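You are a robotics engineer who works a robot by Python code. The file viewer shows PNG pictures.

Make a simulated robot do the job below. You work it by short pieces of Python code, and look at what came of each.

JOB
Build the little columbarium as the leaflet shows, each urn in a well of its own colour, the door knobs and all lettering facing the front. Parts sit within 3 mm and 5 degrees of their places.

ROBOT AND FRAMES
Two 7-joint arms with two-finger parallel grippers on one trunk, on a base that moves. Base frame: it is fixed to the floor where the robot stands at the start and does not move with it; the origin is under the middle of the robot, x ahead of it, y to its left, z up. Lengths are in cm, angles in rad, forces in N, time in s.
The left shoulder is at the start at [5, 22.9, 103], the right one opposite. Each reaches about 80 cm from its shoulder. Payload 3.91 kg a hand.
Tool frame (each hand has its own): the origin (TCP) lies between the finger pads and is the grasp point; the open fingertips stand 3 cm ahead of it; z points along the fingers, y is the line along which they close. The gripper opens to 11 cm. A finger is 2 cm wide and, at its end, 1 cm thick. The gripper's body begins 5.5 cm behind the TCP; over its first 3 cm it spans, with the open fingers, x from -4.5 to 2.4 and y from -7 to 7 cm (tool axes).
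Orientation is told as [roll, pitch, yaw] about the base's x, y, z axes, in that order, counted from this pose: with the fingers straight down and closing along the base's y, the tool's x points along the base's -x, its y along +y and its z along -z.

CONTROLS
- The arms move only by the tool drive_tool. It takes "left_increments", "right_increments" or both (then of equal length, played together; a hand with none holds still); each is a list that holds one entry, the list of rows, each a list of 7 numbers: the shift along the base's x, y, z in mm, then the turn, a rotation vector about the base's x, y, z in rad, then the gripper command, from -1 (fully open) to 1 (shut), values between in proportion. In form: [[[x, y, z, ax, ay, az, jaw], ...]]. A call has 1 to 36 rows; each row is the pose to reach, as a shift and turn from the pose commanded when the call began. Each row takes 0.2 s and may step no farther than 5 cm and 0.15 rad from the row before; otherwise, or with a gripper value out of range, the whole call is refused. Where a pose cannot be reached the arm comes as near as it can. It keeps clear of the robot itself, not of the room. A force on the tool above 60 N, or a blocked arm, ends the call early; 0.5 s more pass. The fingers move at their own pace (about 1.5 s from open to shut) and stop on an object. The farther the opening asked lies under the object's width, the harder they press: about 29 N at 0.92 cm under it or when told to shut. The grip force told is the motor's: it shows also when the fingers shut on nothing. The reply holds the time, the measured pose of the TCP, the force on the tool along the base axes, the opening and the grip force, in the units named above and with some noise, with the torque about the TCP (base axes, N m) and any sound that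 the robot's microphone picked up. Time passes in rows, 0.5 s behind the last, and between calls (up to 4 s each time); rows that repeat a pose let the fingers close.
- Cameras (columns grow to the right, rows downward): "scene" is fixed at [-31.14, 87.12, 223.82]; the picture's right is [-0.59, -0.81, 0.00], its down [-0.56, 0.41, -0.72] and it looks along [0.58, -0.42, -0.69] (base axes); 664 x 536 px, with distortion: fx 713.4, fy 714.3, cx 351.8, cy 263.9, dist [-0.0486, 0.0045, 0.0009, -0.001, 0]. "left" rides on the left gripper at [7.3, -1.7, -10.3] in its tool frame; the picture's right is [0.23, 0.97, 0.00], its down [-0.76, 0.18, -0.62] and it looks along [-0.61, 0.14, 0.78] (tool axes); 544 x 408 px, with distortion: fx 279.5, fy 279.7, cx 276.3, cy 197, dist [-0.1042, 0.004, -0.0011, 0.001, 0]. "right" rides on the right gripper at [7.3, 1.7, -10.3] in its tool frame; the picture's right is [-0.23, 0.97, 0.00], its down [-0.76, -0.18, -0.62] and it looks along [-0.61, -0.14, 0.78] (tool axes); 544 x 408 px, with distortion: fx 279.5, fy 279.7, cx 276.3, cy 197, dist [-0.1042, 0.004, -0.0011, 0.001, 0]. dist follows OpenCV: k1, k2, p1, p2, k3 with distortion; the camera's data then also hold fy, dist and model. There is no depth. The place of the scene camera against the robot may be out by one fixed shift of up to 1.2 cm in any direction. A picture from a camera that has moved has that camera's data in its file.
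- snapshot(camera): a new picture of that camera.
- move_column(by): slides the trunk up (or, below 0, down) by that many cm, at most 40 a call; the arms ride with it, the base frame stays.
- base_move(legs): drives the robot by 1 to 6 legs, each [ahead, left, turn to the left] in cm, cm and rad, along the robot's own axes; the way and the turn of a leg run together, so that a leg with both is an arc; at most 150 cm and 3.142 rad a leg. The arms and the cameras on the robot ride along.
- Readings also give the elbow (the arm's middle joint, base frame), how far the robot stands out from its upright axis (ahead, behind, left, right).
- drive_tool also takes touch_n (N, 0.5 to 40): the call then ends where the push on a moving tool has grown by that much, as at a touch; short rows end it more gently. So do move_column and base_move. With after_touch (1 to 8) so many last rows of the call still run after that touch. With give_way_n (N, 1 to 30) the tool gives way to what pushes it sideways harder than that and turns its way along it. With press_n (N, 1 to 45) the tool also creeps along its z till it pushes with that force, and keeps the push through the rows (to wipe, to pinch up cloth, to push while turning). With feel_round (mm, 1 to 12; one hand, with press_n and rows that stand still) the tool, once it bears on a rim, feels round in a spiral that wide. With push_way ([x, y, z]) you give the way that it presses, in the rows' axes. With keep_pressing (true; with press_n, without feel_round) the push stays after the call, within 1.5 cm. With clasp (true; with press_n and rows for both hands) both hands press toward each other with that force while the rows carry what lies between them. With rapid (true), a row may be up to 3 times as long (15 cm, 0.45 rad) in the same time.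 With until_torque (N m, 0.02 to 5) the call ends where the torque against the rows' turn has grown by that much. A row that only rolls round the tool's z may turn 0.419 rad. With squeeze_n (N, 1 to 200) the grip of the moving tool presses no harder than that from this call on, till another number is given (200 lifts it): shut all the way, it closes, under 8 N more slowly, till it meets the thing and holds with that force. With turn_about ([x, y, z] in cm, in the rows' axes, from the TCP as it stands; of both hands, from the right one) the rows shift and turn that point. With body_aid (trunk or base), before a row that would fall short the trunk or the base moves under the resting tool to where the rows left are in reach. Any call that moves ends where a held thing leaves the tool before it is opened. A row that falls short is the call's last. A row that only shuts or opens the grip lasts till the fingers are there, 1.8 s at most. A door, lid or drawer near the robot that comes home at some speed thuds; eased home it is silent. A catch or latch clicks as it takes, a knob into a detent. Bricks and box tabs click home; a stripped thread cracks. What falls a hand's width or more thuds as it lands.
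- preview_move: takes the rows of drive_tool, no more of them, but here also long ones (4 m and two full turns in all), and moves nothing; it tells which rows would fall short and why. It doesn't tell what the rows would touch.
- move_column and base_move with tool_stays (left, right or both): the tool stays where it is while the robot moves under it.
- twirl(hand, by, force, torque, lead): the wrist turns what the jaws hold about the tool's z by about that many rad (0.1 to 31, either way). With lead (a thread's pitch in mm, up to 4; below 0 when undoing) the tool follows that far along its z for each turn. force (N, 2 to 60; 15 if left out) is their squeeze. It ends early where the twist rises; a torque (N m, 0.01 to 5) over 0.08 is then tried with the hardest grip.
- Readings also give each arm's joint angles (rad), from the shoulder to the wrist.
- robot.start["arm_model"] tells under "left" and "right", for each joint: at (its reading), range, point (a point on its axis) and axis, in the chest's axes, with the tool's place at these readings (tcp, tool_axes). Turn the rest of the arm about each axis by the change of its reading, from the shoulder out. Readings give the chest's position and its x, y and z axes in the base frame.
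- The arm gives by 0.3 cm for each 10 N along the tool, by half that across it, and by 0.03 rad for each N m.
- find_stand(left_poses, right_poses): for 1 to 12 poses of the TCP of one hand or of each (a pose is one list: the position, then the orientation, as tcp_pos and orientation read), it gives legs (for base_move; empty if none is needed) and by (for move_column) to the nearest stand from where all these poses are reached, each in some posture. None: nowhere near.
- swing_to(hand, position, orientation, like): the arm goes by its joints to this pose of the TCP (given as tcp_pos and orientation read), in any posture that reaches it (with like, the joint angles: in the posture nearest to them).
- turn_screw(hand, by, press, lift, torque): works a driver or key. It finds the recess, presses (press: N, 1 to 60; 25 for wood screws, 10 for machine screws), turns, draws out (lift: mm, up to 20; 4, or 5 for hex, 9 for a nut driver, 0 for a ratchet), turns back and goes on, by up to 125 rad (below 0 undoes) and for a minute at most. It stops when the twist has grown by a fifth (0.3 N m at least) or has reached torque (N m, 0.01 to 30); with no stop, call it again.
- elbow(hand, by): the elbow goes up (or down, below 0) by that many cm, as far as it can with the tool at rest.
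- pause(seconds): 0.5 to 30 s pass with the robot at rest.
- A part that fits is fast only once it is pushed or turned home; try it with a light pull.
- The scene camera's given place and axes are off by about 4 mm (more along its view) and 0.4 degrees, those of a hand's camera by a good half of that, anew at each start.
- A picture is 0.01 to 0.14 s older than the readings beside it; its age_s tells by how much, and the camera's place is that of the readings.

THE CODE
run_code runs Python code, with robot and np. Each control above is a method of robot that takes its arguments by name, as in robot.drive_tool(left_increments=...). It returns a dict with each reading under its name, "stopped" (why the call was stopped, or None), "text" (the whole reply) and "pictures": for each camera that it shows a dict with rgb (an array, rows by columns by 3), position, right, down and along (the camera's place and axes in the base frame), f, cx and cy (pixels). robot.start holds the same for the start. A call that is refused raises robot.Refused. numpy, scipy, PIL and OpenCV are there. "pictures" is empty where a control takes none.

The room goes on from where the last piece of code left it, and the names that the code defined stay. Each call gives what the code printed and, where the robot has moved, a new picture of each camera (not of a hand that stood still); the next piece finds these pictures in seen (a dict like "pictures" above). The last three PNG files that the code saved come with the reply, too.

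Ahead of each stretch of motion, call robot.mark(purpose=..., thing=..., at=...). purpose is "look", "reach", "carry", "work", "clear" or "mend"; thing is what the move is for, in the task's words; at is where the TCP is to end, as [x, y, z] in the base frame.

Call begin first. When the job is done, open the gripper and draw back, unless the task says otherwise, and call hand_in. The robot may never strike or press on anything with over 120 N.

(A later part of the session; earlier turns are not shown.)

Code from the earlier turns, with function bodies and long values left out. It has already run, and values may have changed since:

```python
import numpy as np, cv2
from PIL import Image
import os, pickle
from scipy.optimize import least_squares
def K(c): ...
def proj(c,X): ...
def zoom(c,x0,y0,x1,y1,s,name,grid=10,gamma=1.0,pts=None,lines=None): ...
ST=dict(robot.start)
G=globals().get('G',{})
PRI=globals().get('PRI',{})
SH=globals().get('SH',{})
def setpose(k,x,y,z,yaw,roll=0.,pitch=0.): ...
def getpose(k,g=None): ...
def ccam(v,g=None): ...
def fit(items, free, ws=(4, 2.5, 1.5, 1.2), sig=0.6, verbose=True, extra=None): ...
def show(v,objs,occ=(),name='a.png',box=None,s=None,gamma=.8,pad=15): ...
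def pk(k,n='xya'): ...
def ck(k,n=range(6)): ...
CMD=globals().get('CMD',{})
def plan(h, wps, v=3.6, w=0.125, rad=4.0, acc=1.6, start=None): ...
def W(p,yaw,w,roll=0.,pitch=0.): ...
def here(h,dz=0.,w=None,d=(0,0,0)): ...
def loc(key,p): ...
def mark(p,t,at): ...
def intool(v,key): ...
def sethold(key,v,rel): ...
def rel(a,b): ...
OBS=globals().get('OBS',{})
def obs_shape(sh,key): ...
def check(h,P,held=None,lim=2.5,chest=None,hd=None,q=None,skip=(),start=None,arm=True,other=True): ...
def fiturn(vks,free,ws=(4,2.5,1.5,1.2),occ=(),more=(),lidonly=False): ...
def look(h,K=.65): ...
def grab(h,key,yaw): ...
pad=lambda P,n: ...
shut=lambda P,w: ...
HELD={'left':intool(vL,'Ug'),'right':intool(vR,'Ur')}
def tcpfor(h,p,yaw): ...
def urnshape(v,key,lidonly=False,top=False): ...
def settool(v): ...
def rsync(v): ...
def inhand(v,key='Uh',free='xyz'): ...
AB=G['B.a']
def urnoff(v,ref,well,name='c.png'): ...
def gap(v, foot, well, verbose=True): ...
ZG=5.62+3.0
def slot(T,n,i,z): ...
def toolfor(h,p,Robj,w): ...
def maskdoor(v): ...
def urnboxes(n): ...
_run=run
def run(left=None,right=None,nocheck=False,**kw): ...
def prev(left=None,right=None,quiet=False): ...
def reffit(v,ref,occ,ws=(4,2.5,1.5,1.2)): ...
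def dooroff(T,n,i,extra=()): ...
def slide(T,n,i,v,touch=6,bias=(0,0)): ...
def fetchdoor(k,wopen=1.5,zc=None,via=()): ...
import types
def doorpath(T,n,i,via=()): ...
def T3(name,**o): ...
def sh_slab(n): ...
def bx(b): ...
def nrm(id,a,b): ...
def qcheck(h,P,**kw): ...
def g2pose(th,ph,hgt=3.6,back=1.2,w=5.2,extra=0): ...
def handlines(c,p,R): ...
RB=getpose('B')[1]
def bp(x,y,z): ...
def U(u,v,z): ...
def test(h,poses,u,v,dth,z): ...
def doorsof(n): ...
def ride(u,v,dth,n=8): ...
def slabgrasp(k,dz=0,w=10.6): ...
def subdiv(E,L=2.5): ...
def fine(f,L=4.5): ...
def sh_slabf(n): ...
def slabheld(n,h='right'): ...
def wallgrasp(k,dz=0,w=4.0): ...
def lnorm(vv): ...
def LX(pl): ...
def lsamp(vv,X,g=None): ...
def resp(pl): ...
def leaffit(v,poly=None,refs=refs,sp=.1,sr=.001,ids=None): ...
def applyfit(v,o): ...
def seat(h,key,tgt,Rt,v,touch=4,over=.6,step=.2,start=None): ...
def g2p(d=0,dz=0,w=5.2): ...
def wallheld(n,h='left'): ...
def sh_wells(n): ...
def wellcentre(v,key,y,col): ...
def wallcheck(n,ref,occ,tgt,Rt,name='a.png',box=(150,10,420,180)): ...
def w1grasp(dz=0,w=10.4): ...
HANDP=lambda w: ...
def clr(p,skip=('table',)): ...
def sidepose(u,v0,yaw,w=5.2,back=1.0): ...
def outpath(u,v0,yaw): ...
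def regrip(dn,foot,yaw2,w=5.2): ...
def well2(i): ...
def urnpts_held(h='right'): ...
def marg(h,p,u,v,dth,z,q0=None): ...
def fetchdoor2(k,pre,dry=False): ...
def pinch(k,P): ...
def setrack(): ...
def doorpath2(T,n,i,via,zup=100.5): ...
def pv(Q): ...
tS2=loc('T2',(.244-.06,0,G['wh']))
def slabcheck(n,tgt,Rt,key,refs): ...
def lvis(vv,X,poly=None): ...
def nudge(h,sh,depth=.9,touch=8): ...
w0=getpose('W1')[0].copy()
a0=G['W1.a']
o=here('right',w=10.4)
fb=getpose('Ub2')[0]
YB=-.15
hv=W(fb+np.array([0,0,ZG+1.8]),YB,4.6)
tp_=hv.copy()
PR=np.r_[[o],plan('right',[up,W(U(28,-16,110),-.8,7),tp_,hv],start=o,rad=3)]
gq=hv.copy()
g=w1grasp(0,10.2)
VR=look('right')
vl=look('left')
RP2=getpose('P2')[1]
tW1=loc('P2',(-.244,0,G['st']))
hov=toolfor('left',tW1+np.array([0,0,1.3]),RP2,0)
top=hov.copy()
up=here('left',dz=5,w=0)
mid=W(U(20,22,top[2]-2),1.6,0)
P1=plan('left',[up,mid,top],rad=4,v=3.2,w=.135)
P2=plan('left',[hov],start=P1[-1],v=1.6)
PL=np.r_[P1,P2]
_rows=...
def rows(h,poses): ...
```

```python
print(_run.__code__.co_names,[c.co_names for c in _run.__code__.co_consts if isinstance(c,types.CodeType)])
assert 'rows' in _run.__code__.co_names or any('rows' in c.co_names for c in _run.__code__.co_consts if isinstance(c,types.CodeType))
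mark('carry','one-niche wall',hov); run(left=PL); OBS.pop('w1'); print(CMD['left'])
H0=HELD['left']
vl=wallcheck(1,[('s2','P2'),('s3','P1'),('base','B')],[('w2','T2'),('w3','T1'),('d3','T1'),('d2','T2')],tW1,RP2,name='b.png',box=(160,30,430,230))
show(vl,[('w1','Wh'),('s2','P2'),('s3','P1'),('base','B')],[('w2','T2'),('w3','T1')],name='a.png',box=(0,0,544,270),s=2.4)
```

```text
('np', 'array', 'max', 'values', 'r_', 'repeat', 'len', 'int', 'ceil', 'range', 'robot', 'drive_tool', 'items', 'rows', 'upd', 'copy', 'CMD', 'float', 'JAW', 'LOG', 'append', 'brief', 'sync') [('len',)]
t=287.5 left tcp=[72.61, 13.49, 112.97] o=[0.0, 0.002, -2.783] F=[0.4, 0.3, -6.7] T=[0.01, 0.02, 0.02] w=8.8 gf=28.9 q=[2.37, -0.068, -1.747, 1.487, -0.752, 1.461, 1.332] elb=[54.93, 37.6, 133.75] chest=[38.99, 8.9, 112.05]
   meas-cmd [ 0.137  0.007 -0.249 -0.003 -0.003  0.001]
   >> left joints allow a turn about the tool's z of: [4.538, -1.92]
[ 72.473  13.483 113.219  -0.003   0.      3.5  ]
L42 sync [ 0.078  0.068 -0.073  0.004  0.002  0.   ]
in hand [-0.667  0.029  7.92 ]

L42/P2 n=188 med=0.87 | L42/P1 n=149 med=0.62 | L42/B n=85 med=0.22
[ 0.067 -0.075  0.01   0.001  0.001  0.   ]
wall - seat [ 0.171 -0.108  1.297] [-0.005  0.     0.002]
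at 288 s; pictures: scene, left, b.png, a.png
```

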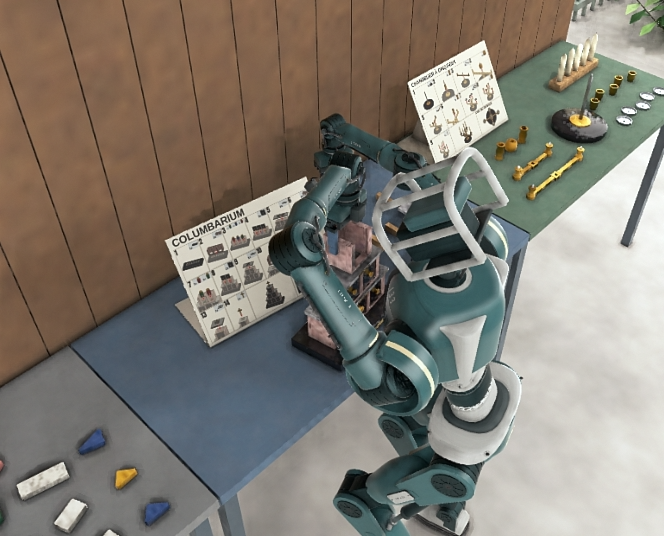

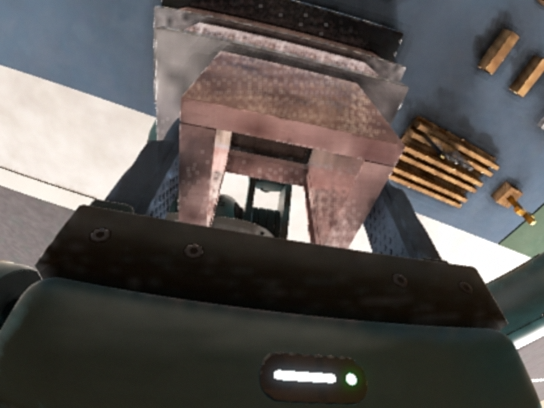

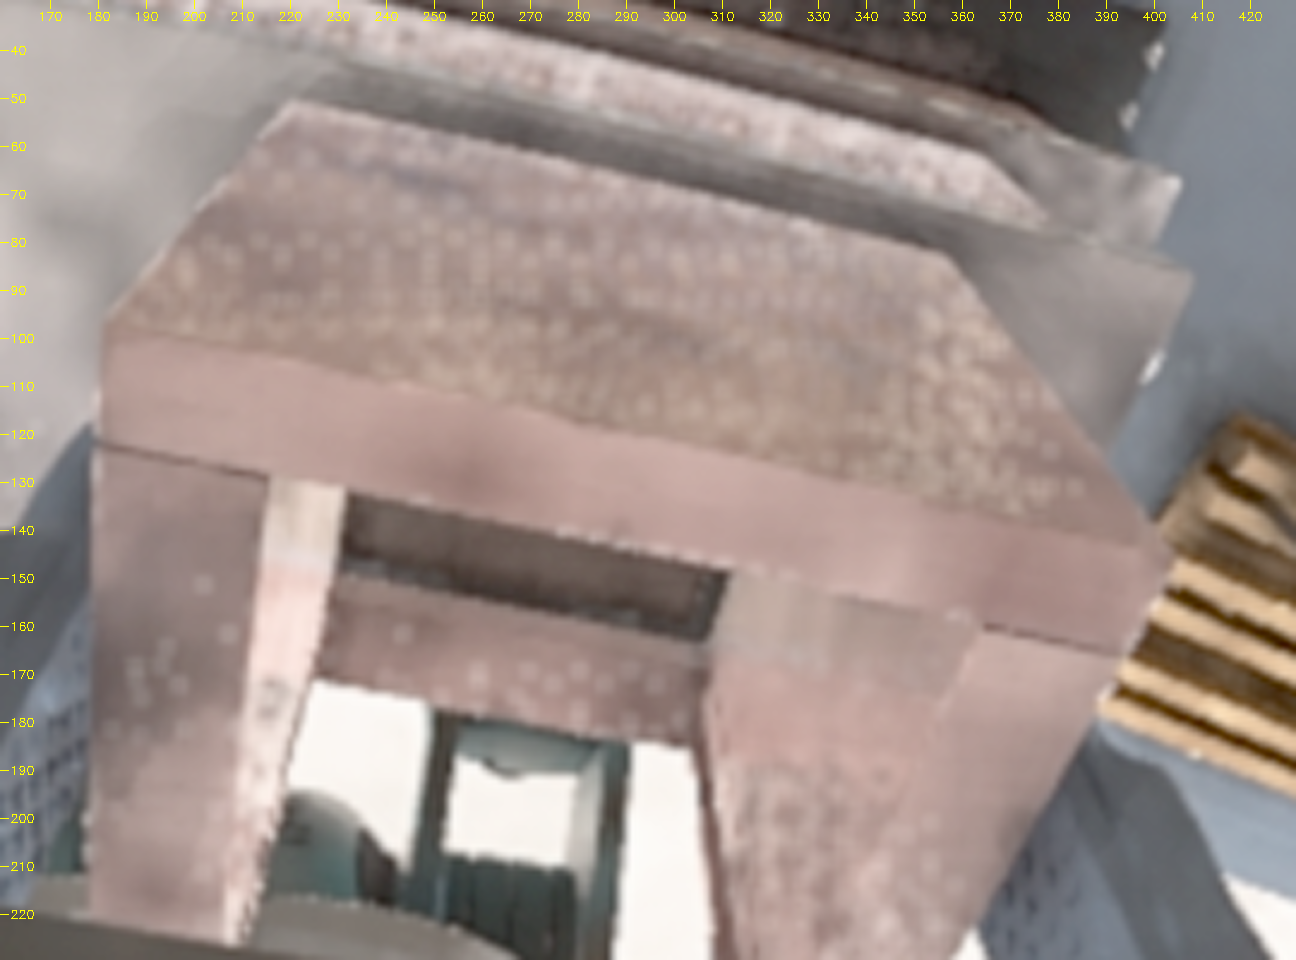

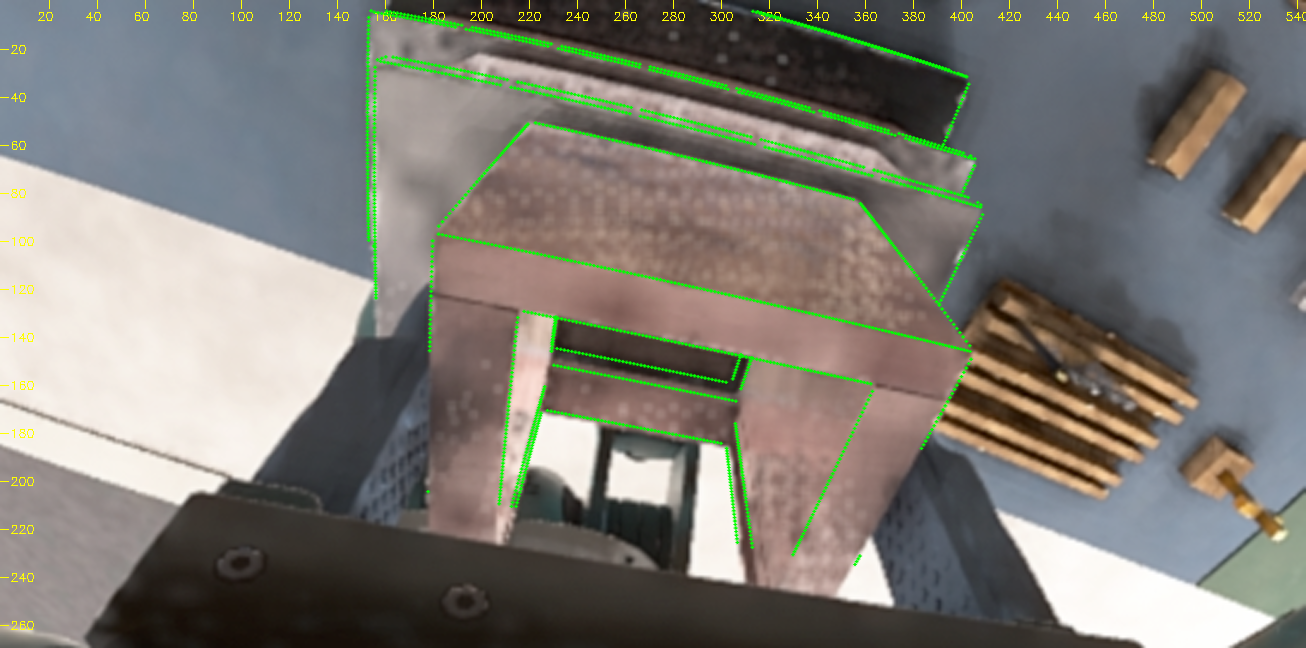

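```python
HELD['left']=H0; sethold('Wh',vl,H0); print('wall - seat',(getpose('Wh')[0]-tW1)@RP2,rel('Wh','P2')[1])
OB=[('w1','Wh'),('s2','P2'),('s3','P1'),('base','B'),('w2','T2')]
def pair(v,ob,occ,box,s,name,gamma=.55):
    show(v,ob,occ,name='t.png',box=box,s=s,gamma=gamma); a=np.array(Image.open('t.png')); zoom(v,*box,s,'t.png',gamma=gamma); b=np.array(Image.open('t.png')); os.remove('t.png')
    Image.fromarray(np.vstack([a,b]) if a.shape[1]>a.shape[0] else np.hstack([a,b])).save(name)
pair(vl,OB,[('w3','T1')],(220,125,325,190),10,'a.png')
pair(vl,OB,[('w3','T1')],(345,25,420,130),8,'b.png')
pair(vl,OB,[('w3','T1')],(140,0,215,130),8,'c.png')
```

```text
wall - seat [ 0.153 -0.099  1.235] [-0.005 -0.002  0.001]
at 288 s; pictures: a.png, b.png, c.png
```

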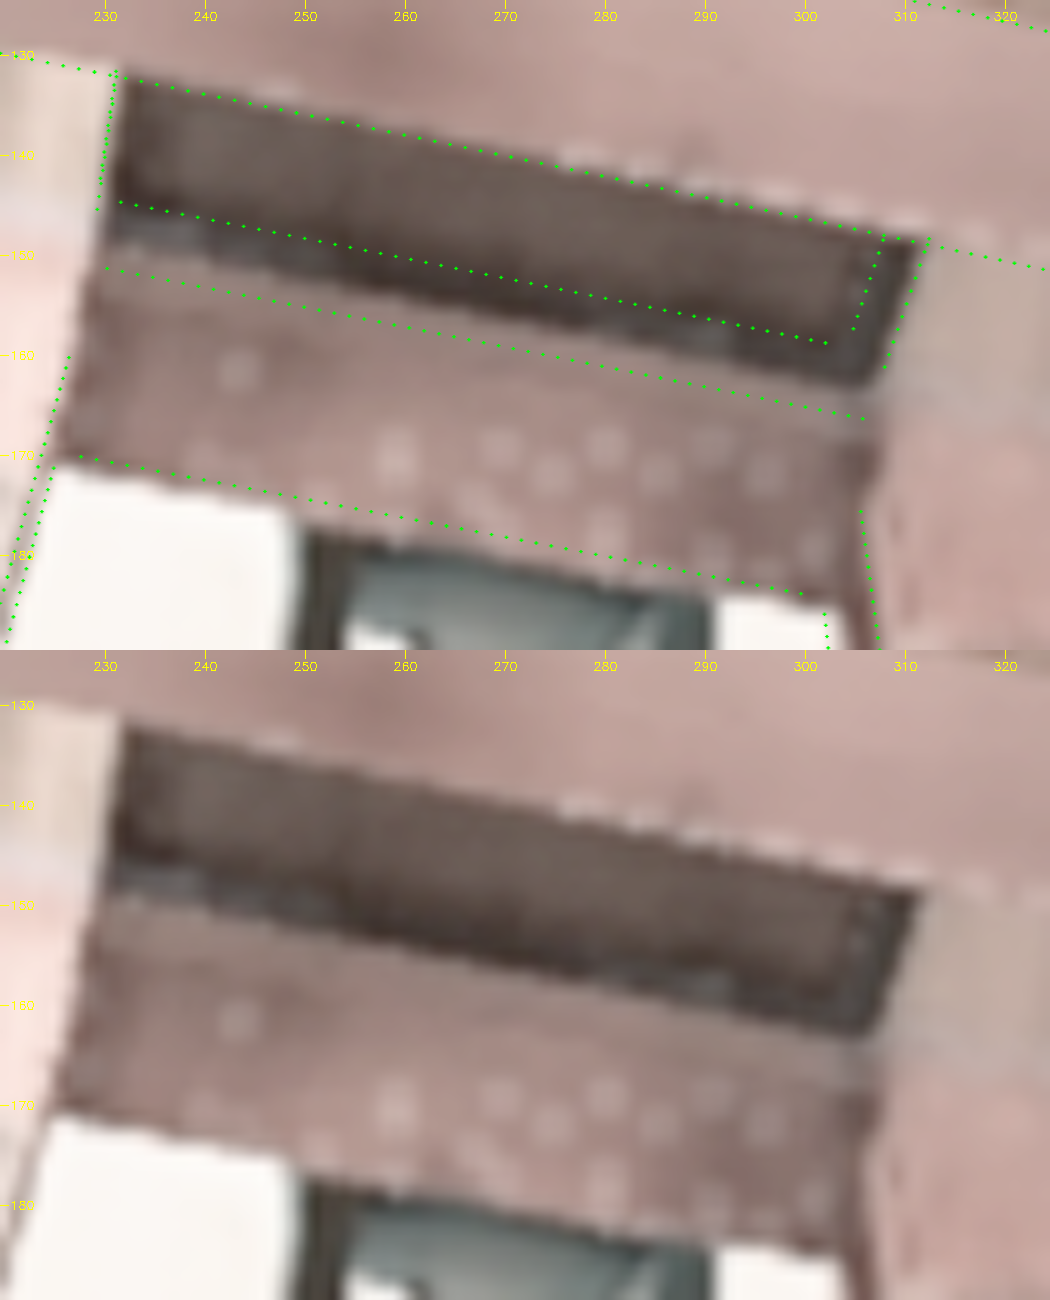

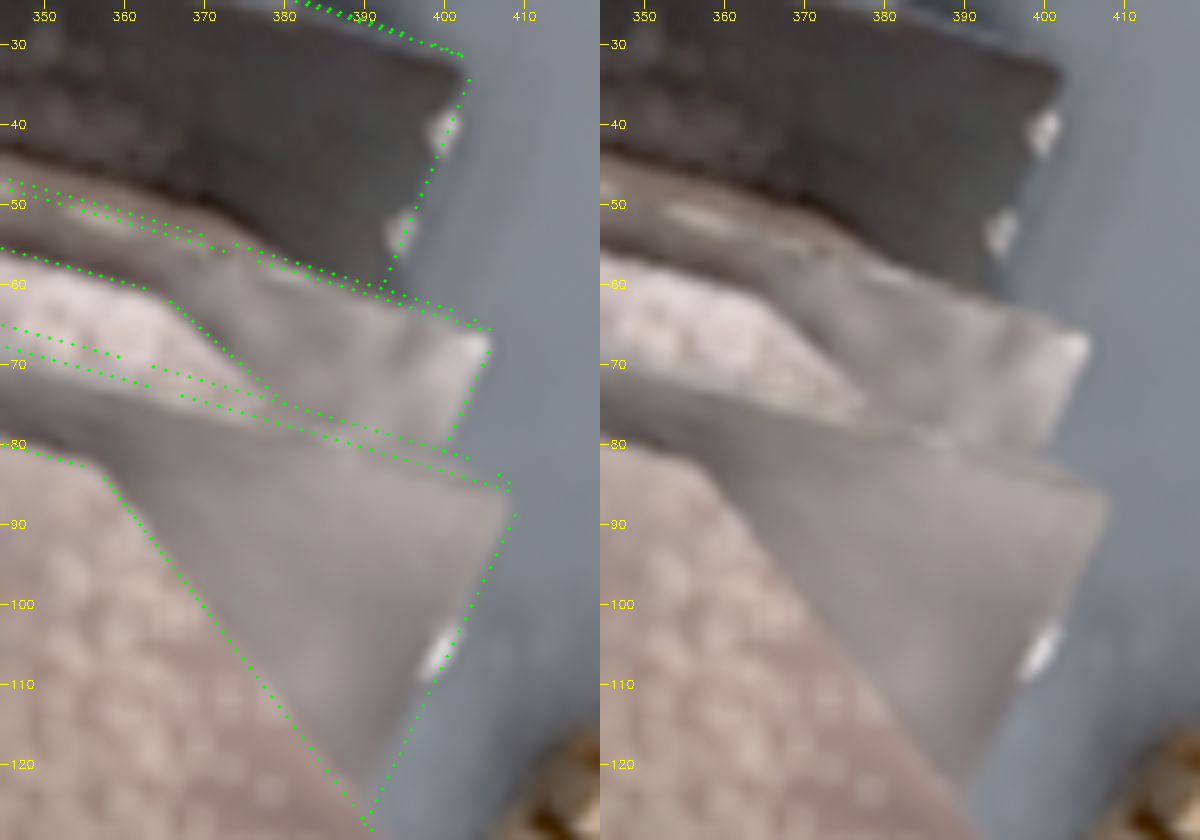

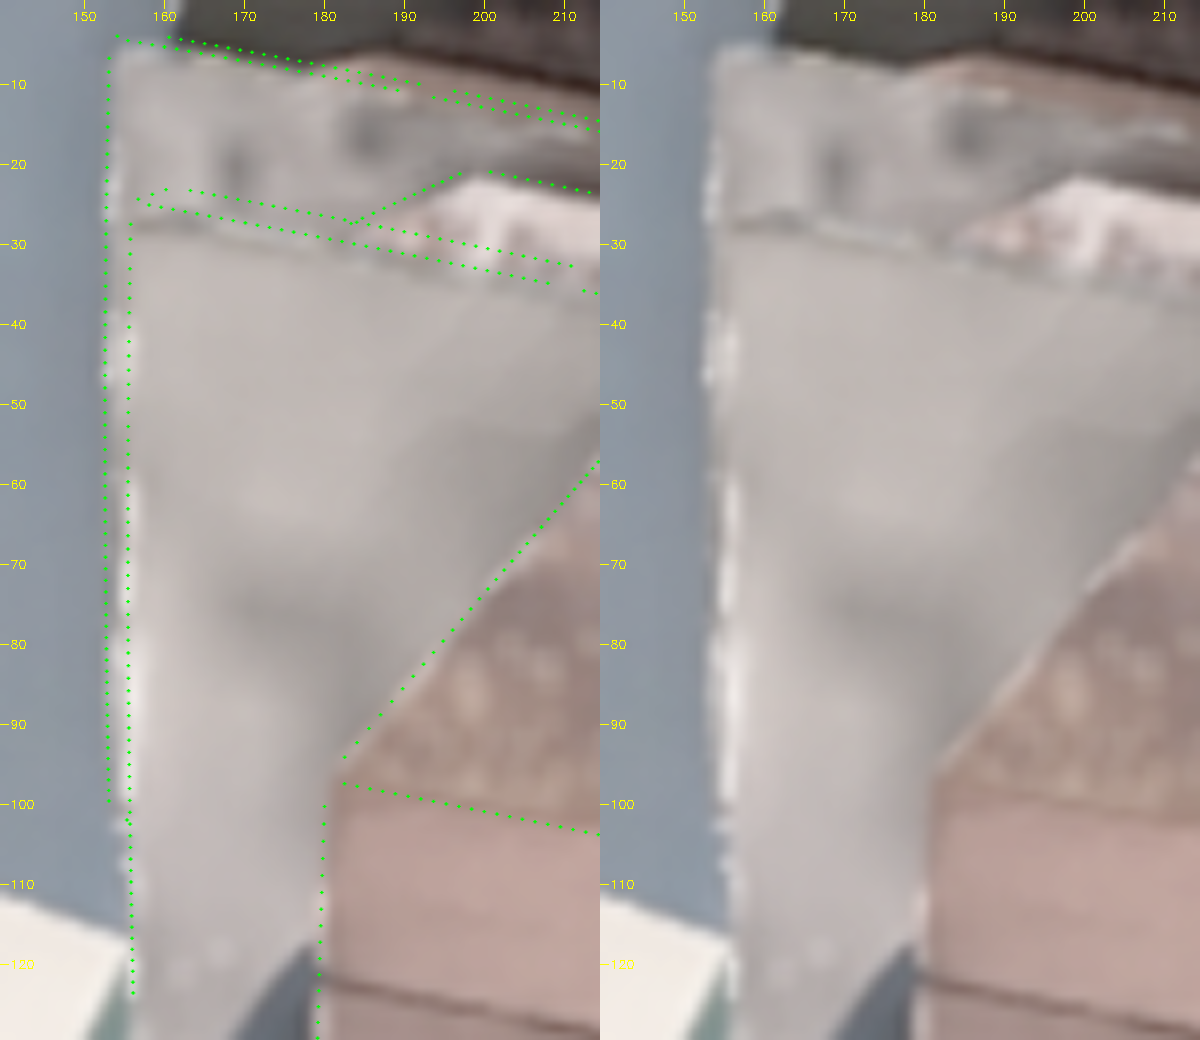

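```python
def sh_slabtop(n):
    f=sh_slabf(n)
    def g(G_):
        E,B=f(G_); return [(a,b) for a,b in E if a[2]>.1 and b[2]>.1],B
    return g
for n in(1,2,3): SH[f'st{n}']=sh_slabtop(n)
# hand-picked corners of slab 2's and slab 1's top faces
Wd2=G['pitch']+G['sov']; Wd3=1.5*G['pitch']+G['sov']
cor=[(loc('P2',(G['sb'],Wd2,G['st'])),(156.0,27.8)),(loc('P2',(G['sb'],-Wd2,G['st'])),(408.2,86.6)),(loc('P1',(G['sb'],Wd3,G['st'])),(153.3,5.0)),(loc('P1',(G['sb'],-Wd3,G['st'])),(405.8,66.3))]
print([np.round(np.array(uv)-np.ravel(proj(ccam(vl),X)),1) for X,uv in cor])
ks=[f"{vl['id']}.{i}" for i in range(6)]; x0=np.array([G[k] for k in ks])
def f(x):
    g=dict(G); g.update(zip(ks,x0+x)); return np.r_[np.concatenate([np.ravel(proj(ccam(vl,g),X))-uv for X,uv in cor])/.5,x[:3]/.15,x[3:]/.0015]
s=least_squares(f,np.zeros(6),x_scale=[.1]*3+[.001]*3); print(s.x,np.round(s.fun[:8]*.5,1))
for k,x in zip(ks,x0+s.x): G[k]=x; PRI[k]=(x,.08 if k[-1] in'012' else .0012)
settool(vl); sethold('Wh',vl,H0); print('corners: wall - seat',(getpose('Wh')[0]-tW1)@RP2,rel('Wh','P2')[1])
fit([(vl,[('st2','P2'),('st3','P1')],[('w1','Wh'),('w2','T2')])],ck(vl['id']),ws=(1.5,1.2)); print(rsync(vl)); sethold('Wh',vl,H0); print('edges: wall - seat',(getpose('Wh')[0]-tW1)@RP2,rel('Wh','P2')[1])
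OB=[('w1','Wh'),('st2','P2'),('st3','P1'),('base','B'),('w2','T2')]
pair(vl,OB,[('w3','T1')],(220,125,325,190),10,'a.png'); pair(vl,OB,[('w3','T1')],(345,25,420,130),8,'b.png'); pair(vl,OB,[('w3','T1')],(140,0,215,130),8,'c.png')
```

```text
[array([0.1, 3.1]), array([-1.9,  0.1]), array([0.1, 0.8]), array([-0.8,  0. ])]
[ 0.061 -0.025 -0.169  0.001  0.001 -0.002] [ 0.  -1.2  0.2  0.6 -0.   0.6 -0.4  0.4]
corners: wall - seat [ 0.27  -0.122  1.359] [-0.005 -0.002 -0.001]

L42/P2 n=144 med=0.31 | L42/P1 n=110 med=0.43
[ 0.13   0.045  0.102  0.    -0.    -0.002]
edges: wall - seat [ 0.29  -0.101  1.337] [-0.005 -0.002 -0.001]
at 288 s; pictures: a.png, b.png, c.png
```

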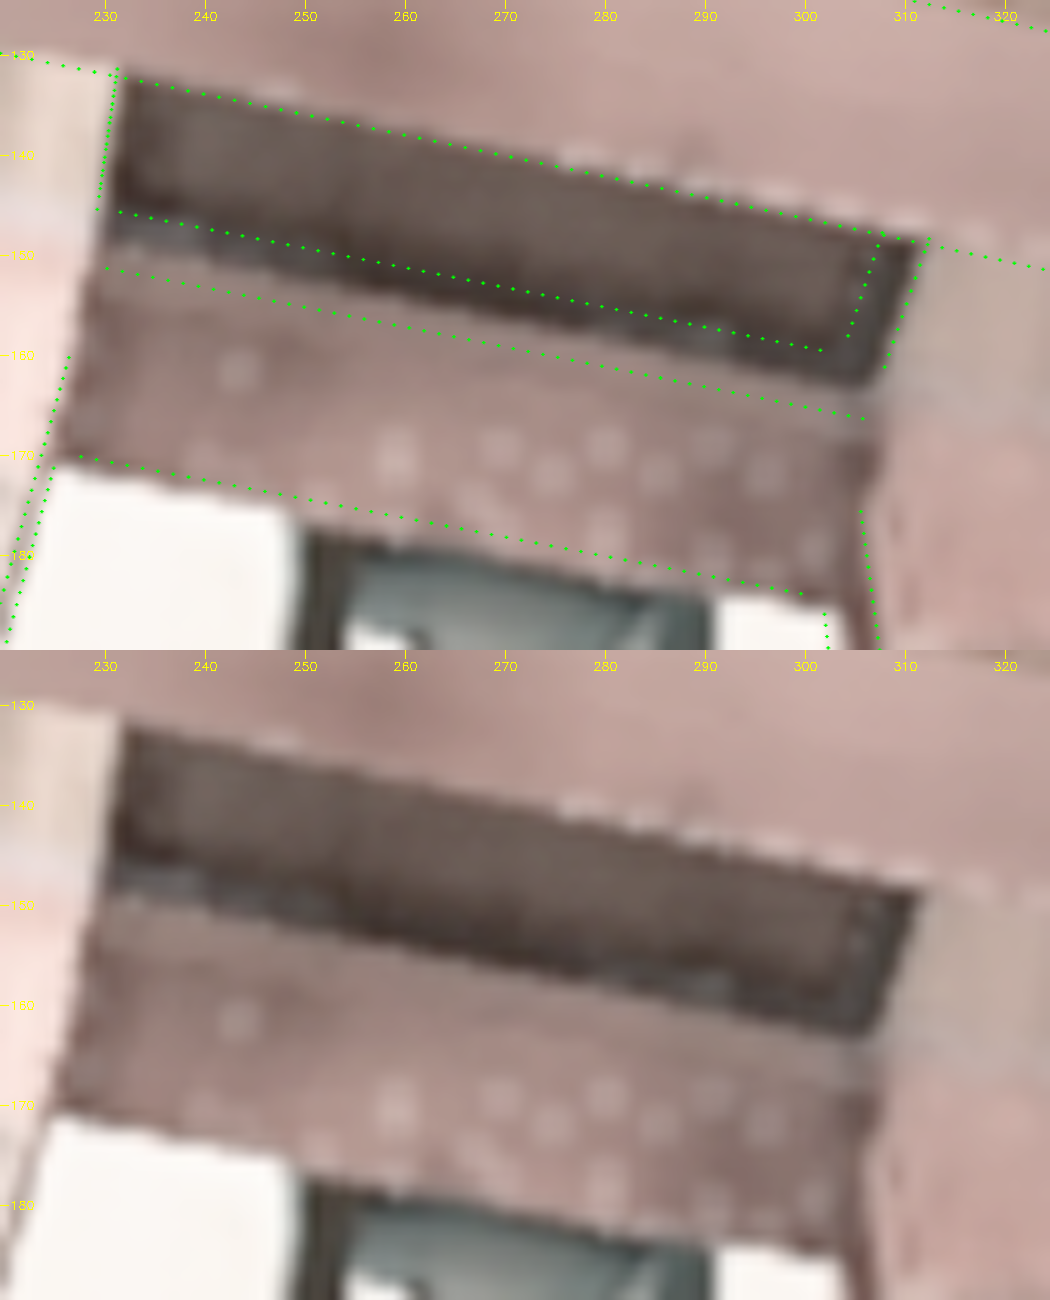

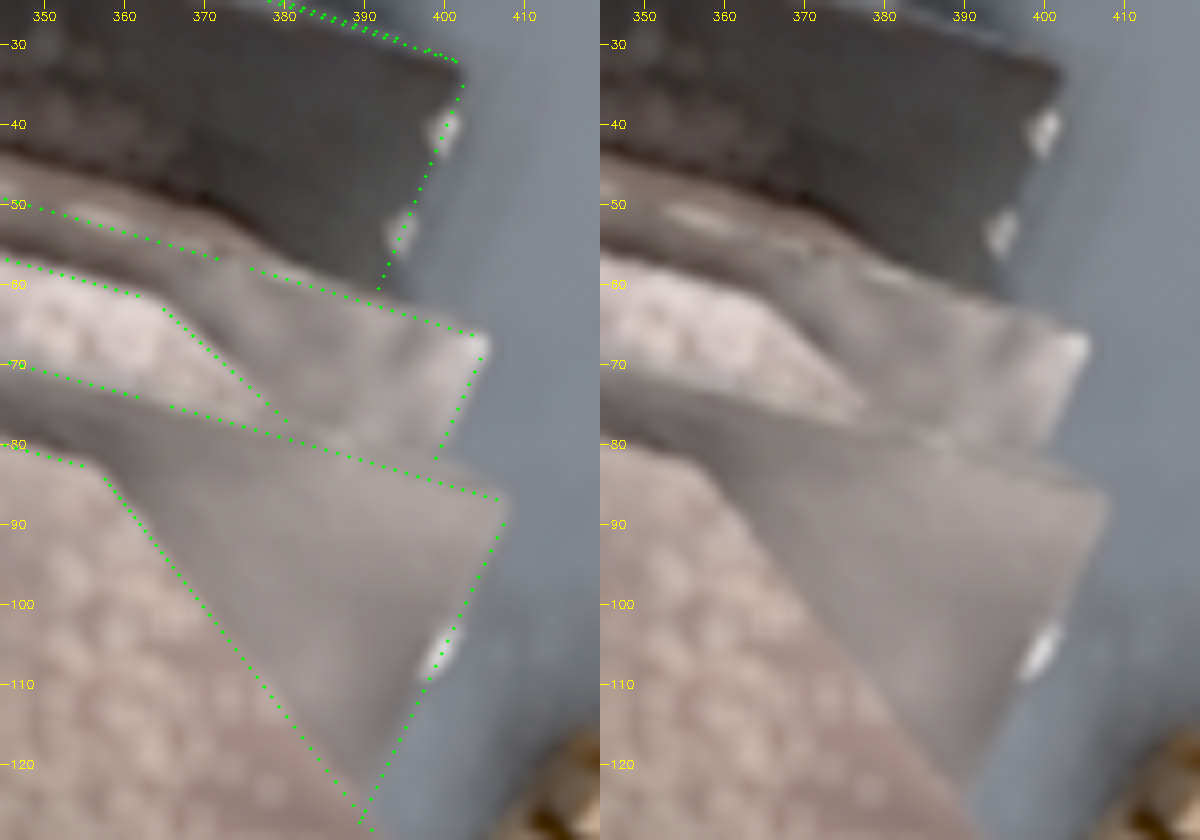

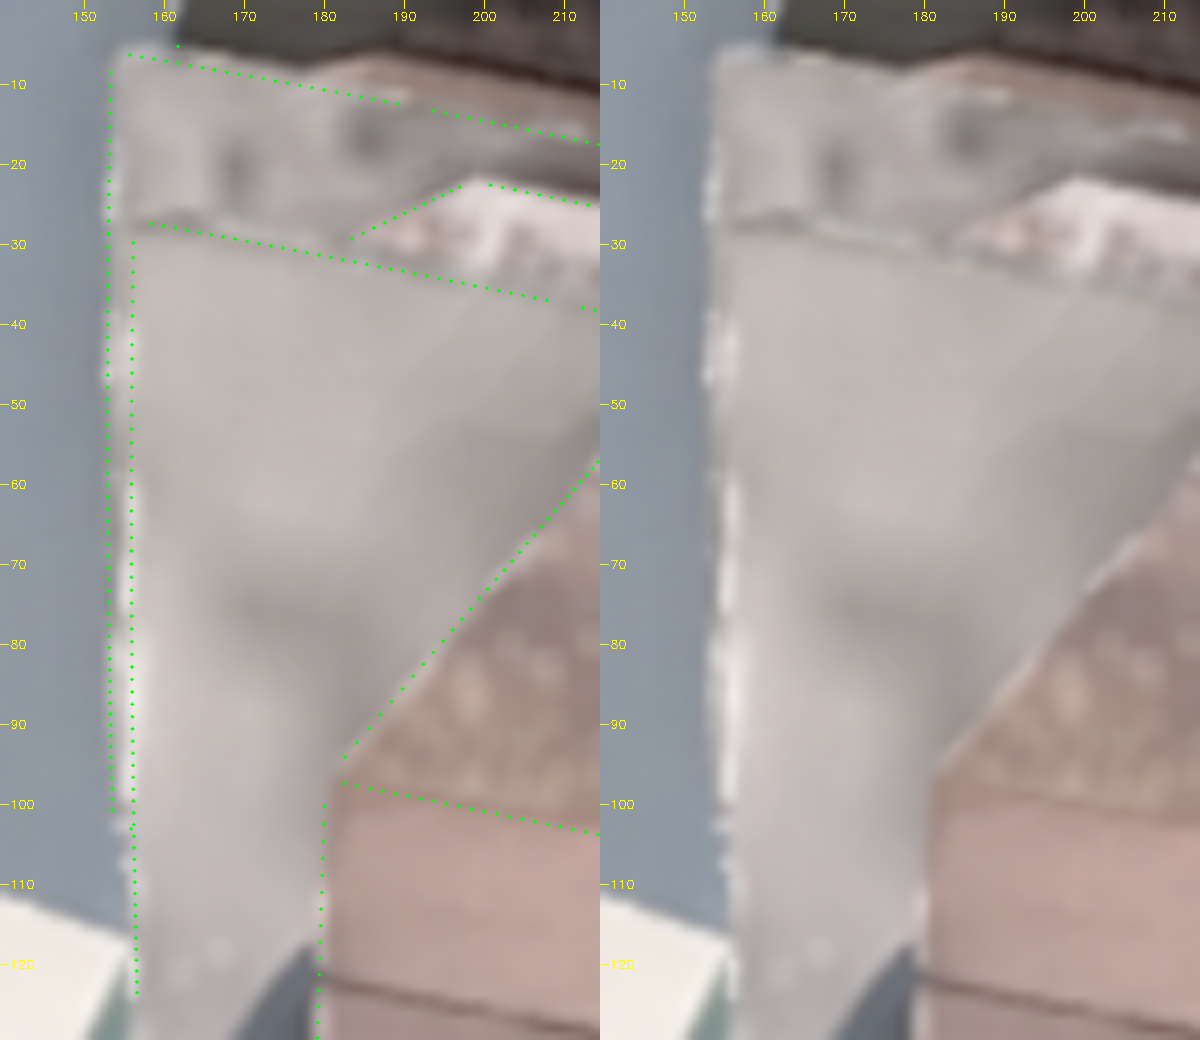

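```python
mark('carry','one-niche wall',CMD['left'][:3]-np.array([0,0,1.3]))
z=seat('left','Wh',tW1,RP2,vl,touch=7,start=1.15,step=.15,over=.6)
def w1check():
    vl=look('left'); sethold('Wh',vl,H0)
    fit([(vl,[('st2','P2'),('st3','P1')],[('w1','Wh'),('w2','T2')])],ck(vl['id']),ws=(3,2,1.2)); print(rsync(vl)); sethold('Wh',vl,H0); print('wall - seat',(getpose('Wh')[0]-tW1)@RP2,rel('Wh','P2')[1])
    pair(vl,OB,[('w3','T1')],(140,0,430,200),3.2,'a.png'); pair(vl,OB,[('w3','T1')],(220,125,325,190),8,'b.png'); return vl
vl=w1check()
```

```text
t=290.3 left tcp=[72.31, 13.57, 111.73] o=[-0.001, 0.0, -2.783] F=[-1.0, 0.1, -5.0] T=[-0.03, 0.01, 0.0] w=8.8 gf=28.7 q=[2.356, -0.065, -1.758, 1.52, -0.766, 1.431, 1.346] elb=[54.69, 37.72, 133.41] chest=[38.98, 8.9, 112.04]
   meas-cmd [-0.163  0.087  0.311 -0.002 -0.001  0.001]
STOPPED: stopped in row 11 (left hand): the force on the tool changed by as much as was asked; the commanded pose now lies on the row's line, as far along as the tool got
   >> left joints allow a turn about the tool's z of: [4.538, -1.92]
   >> stopped in row 11 (left hand): the force on the tool changed by as much as was asked; the commanded pose now lies on the row's line, as far along as the tool got
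now above the seat by 0.1
L43 sync [-0.106  0.105 -0.094  0.002 -0.001  0.   ]

L43/P2 n=184 med=0.26 | L43/P1 n=131 med=0.58
[ 0.166 -0.062 -0.024 -0.001  0.    -0.   ]
wall - seat [ 0.068  0.009 -0.018] [-0.001  0.001  0.   ]
at 290 s; pictures: scene, left, a.png, b.png
```

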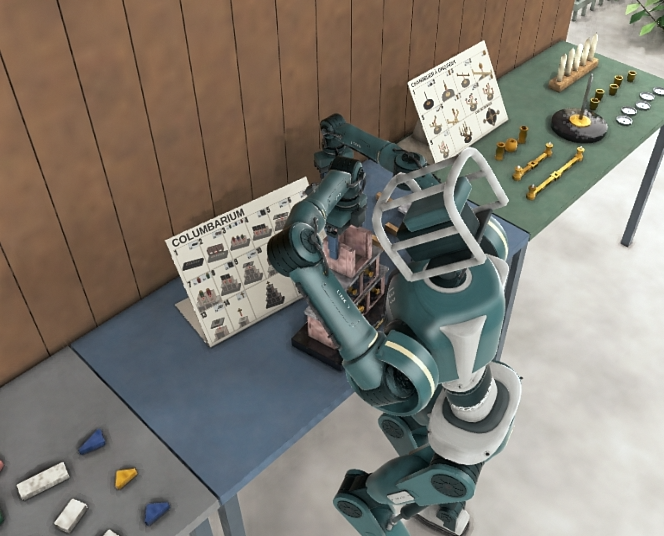

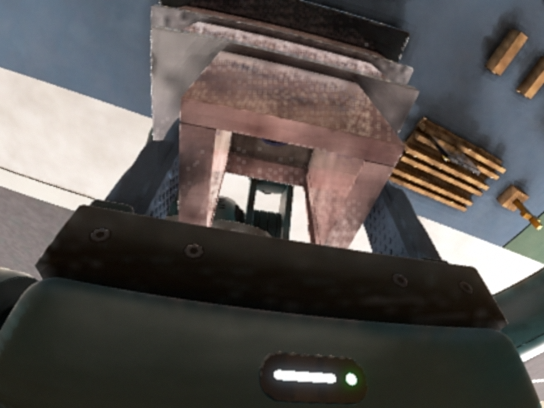

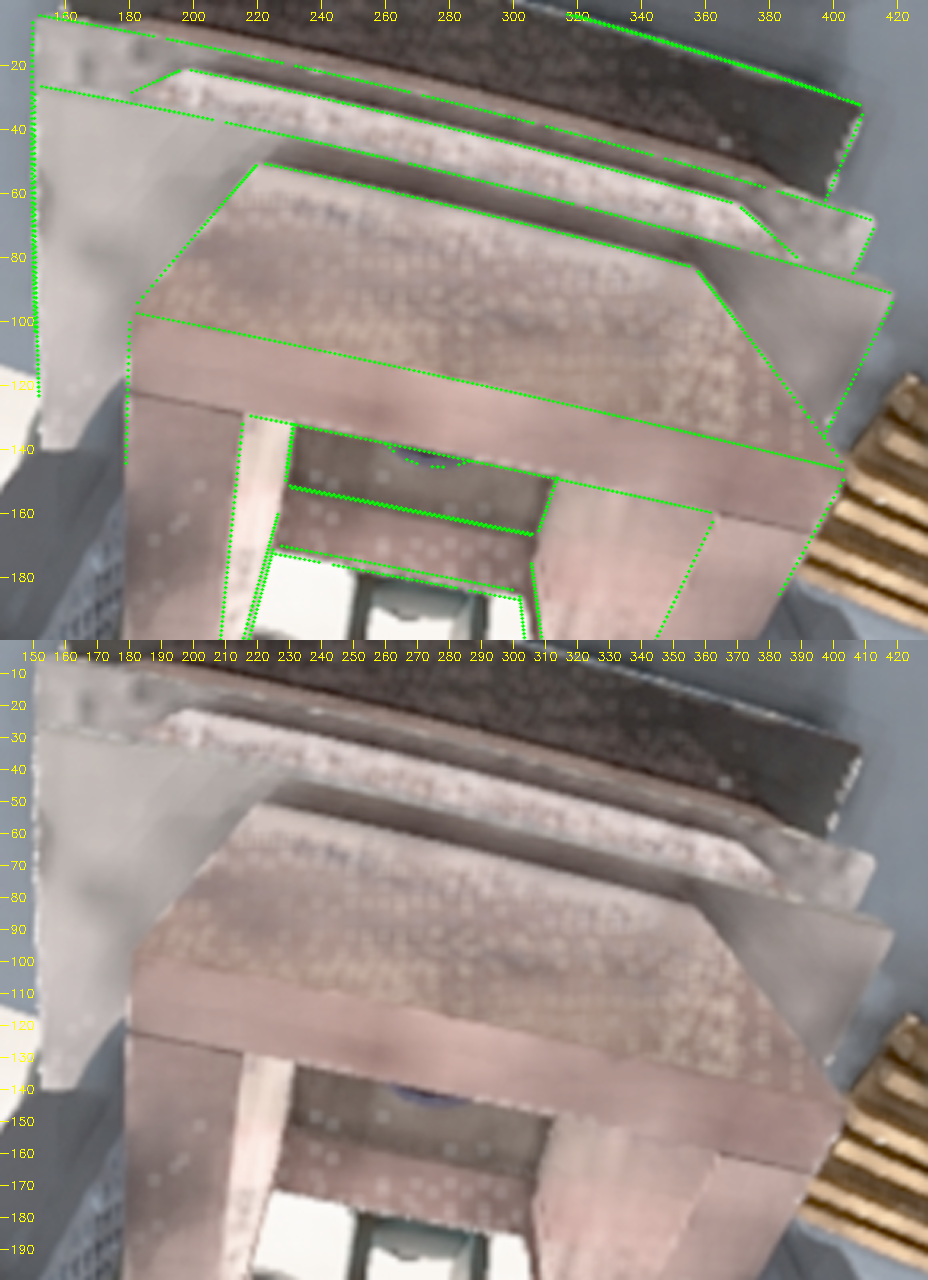

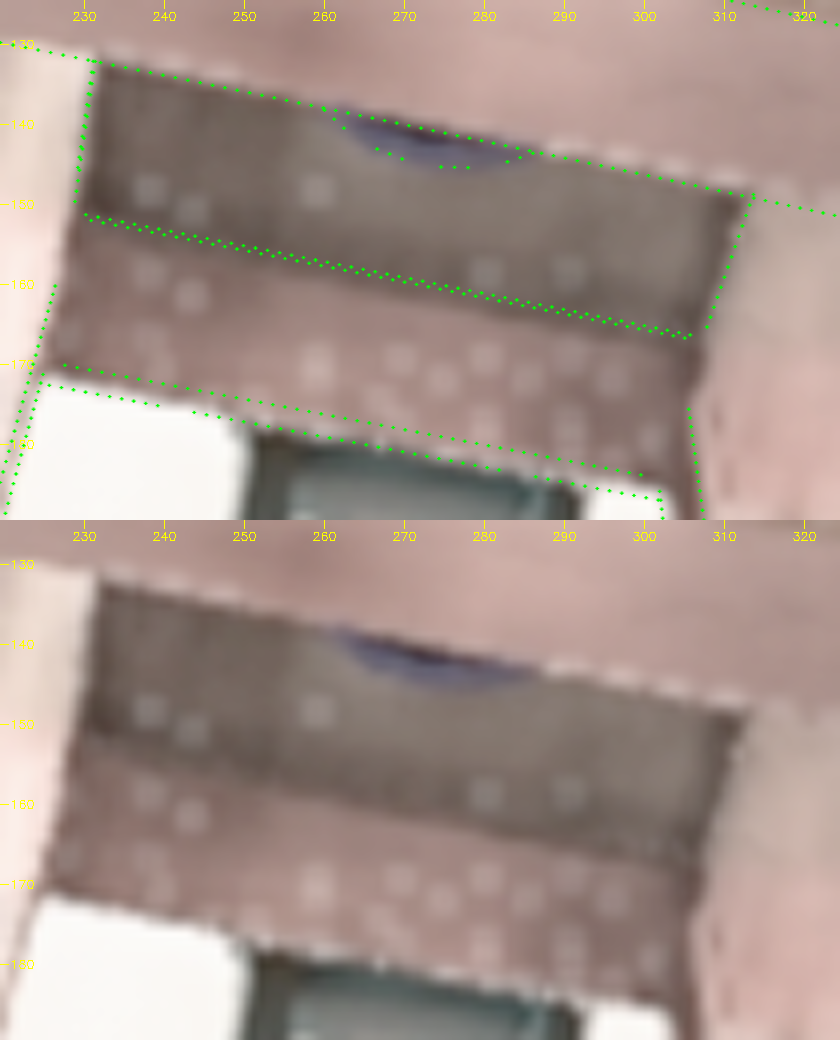

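```python
setpose('T3',*(getpose('Wh')[0][:2]-(RP2@np.array([.04,0,0]))[:2]),tW1[2],G['Wh.a']); OBS['T3']=obs_shape('w1','T3')
o=here('left',w=10.4); up=o.copy(); up[2]+=6.5; pk_=W(U(14,36,112),o[5],10.4)
PL=np.r_[[o],plan('left',[up,W(U(15,16,up[2]),o[5],10.4),pk_],start=o,rad=2.5,v=3.2)]; check('left',PL[1:],start=o,lim=3)
PR=np.r_[[here('right')],shut(grab('right','Ub2',YB),1.5)]; n=len(PL)
mark('reach','blue urn',PR[-1]); run(left=PL,right=pad(PR,n),squeeze_n=24)
h='right'; v=look(h); print(ST['right_grip_width']); assert 2.6<ST[h+'_grip_width']<2.95
HELD[h]=(np.array([0,0,ZG]),np.diag([-1.,1,-1])); a=inhand(v); sethold('Uh',v,a); G['Uh.z']=G['zt']
for w in(2,1.3): fit([(v,[urnshape(v,'Uh')])],pk('Uh','xy'),ws=(w,),verbose=False)
b=intool(v,'Uh'); print('in hand',a[0],b[0]); HELD[h]=((a[0]+b[0])/2,a[1]); OBS.pop('blueR')
S=look('scene'); show(S,[('w1','T3'),('s2','P2'),('w2','T2'),('s3','P1')],name='a.png',box=(290,200,400,340),s=7)
```

```text
left 14 rows; near: {('finger', 'T3'): (0.79, 0)} ik err 0.0 q end [ 2.341  0.824 -1.916  1.86  -1.02   1.664  0.866]
t=293.9 left tcp=[65.12, 45.36, 111.94] o=[-0.002, -0.002, -2.784] F=[-0.4, 0.5, 0.4] T=[0.0, 0.01, 0.0] w=10.37 gf=0.1 q=[2.327, 0.843, -1.899, 1.869, -1.031, 1.677, 0.869] elb=[38.38, 58.46, 126.57] chest=[38.97, 8.9, 112.09]
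   meas-cmd [-0.195  0.113 -0.06   0.001  0.003 -0.001]
t=293.9 right tcp=[113.79, -11.58, 90.42] o=[-0.002, -0.005, -0.149] F=[0.6, 0.3, -0.2] T=[0.0, 0.01, 0.01] w=2.76 gf=22.0 q=[1.511, 0.724, -1.532, 0.471, -1.592, 1.527, -2.786] elb=[84.16, -15.59, 110.74] chest=[38.97, 8.9, 112.09]
   meas-cmd [ 0.023  0.01  -0.204 -0.003 -0.005  0.001]
   >> left joints allow a turn about the tool's z of: [4.014, -2.443]
   >> right joints allow a turn about the tool's z of: [5.76, -0.175]
R59 sync [-0.024  0.023 -0.061 -0.    -0.005  0.   ]
2.76
in hand [ 0.015 -0.01   8.532] [ 0.004 -0.013  8.554]
at 294 s; pictures: scene, right, left, a.png
```

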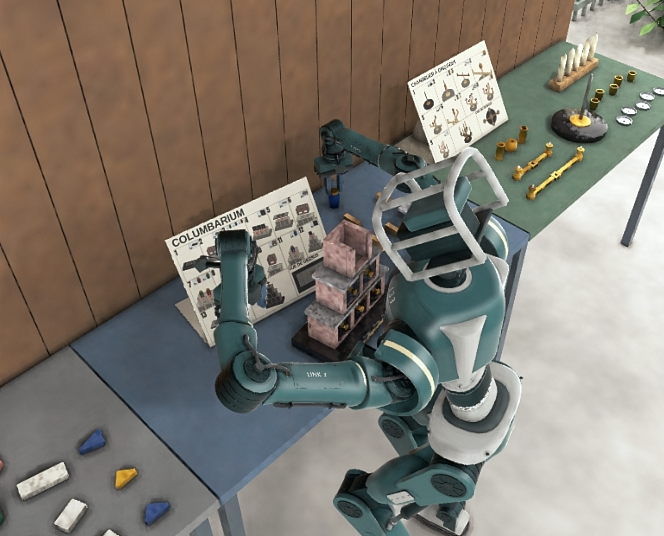

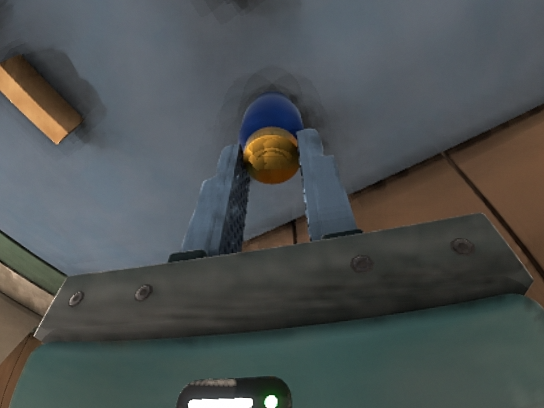

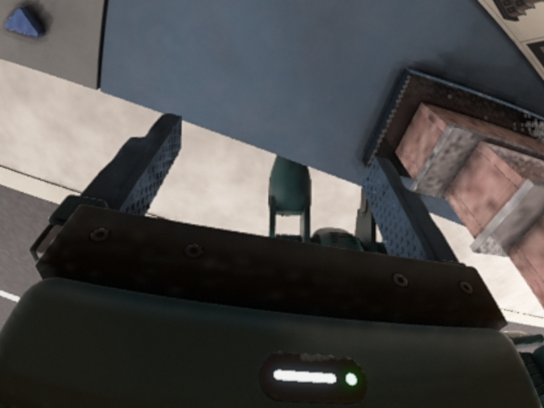

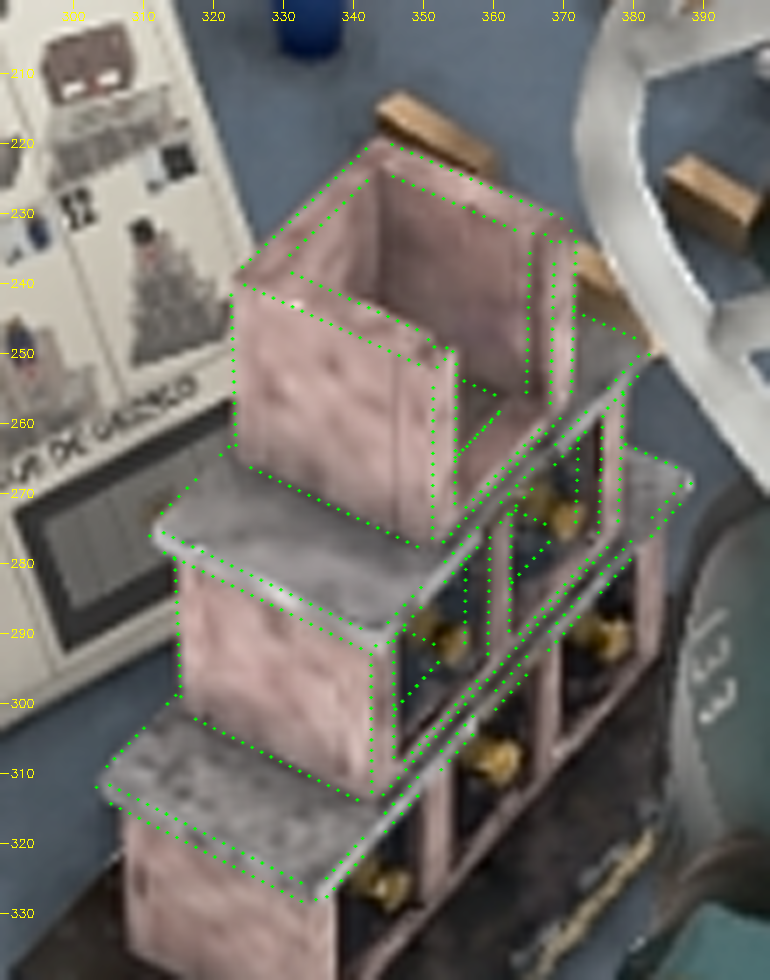

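```python
wl=loc('P2',(.0,0,G['st']+G['sph']))
hov=tcpfor('right',wl+RB@np.array([-.03,0,.38]),AB); top=hov+np.array([0,0,10.6])
via=[W(U(50.3,-28.5,95),YB,1.5),W(U(36,-19,115),.1,1.5),W(U(22,-4,top[2]),.3,1.5)]
P1=plan('right',via+[W(top,AB,1.5)],rad=3); P2=plan('right',[W(hov,AB,1.5)],start=P1[-1],v=2.6,acc=1.4); P=np.r_[P1,P2]
check('right',P,held=urnpts_held(),lim=3.5); print(len(P),pv(P))
mark('carry','blue urn',P[-1]); run(right=P)
REF3=[('w1','T3'),('s2','P2')]
v=look('right'); d=urnoff(v,REF3,wl); gp=gap(v,getpose('Uh')[0],wl); show(v,REF3,name='a.png',box=(100,0,480,250),s=3)
```

```text
right 26 rows; near: {('held', 'table'): (0.29, 0), ('held', 'T3'): (0.93, 23), ('finger', 'T3'): (1.22, 25), ('held', 'P2'): (0.38, 25), ('held', 'T2'): (1.85, 25)} ik err 0.0 q end [ 2.279  0.643 -1.634  2.032 -0.902  1.645 -1.642]
26 every row is in reach
t=299.5 right tcp=[72.21, 13.17, 113.2] o=[0.002, 0.001, 0.355] F=[0.3, 0.2, -1.3] T=[-0.01, 0.0, 0.02] w=2.76 gf=21.7 q=[2.421, 0.625, -1.803, 2.028, -0.836, 1.548, -1.724] elb=[76.95, -16.67, 131.35] chest=[38.97, 8.9, 112.06]
   meas-cmd [ 0.176 -0.17  -0.161  0.002  0.002 -0.004]
   >> right joints allow a turn about the tool's z of: [5.236, -1.396]
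R60 sync [ 0.05  -0.165 -0.032  0.001  0.001 -0.005]
in hand now [0.047 0.002 8.452] was [ 0.009 -0.012  8.543]
foot - well [-0.107 -0.27   0.283]
11 rays; rim [-0.043 -0.042] foot [-0.172 -0.209] foot-rim [-0.128 -0.167]
at 300 s; pictures: scene, right, c.png, a.png
```

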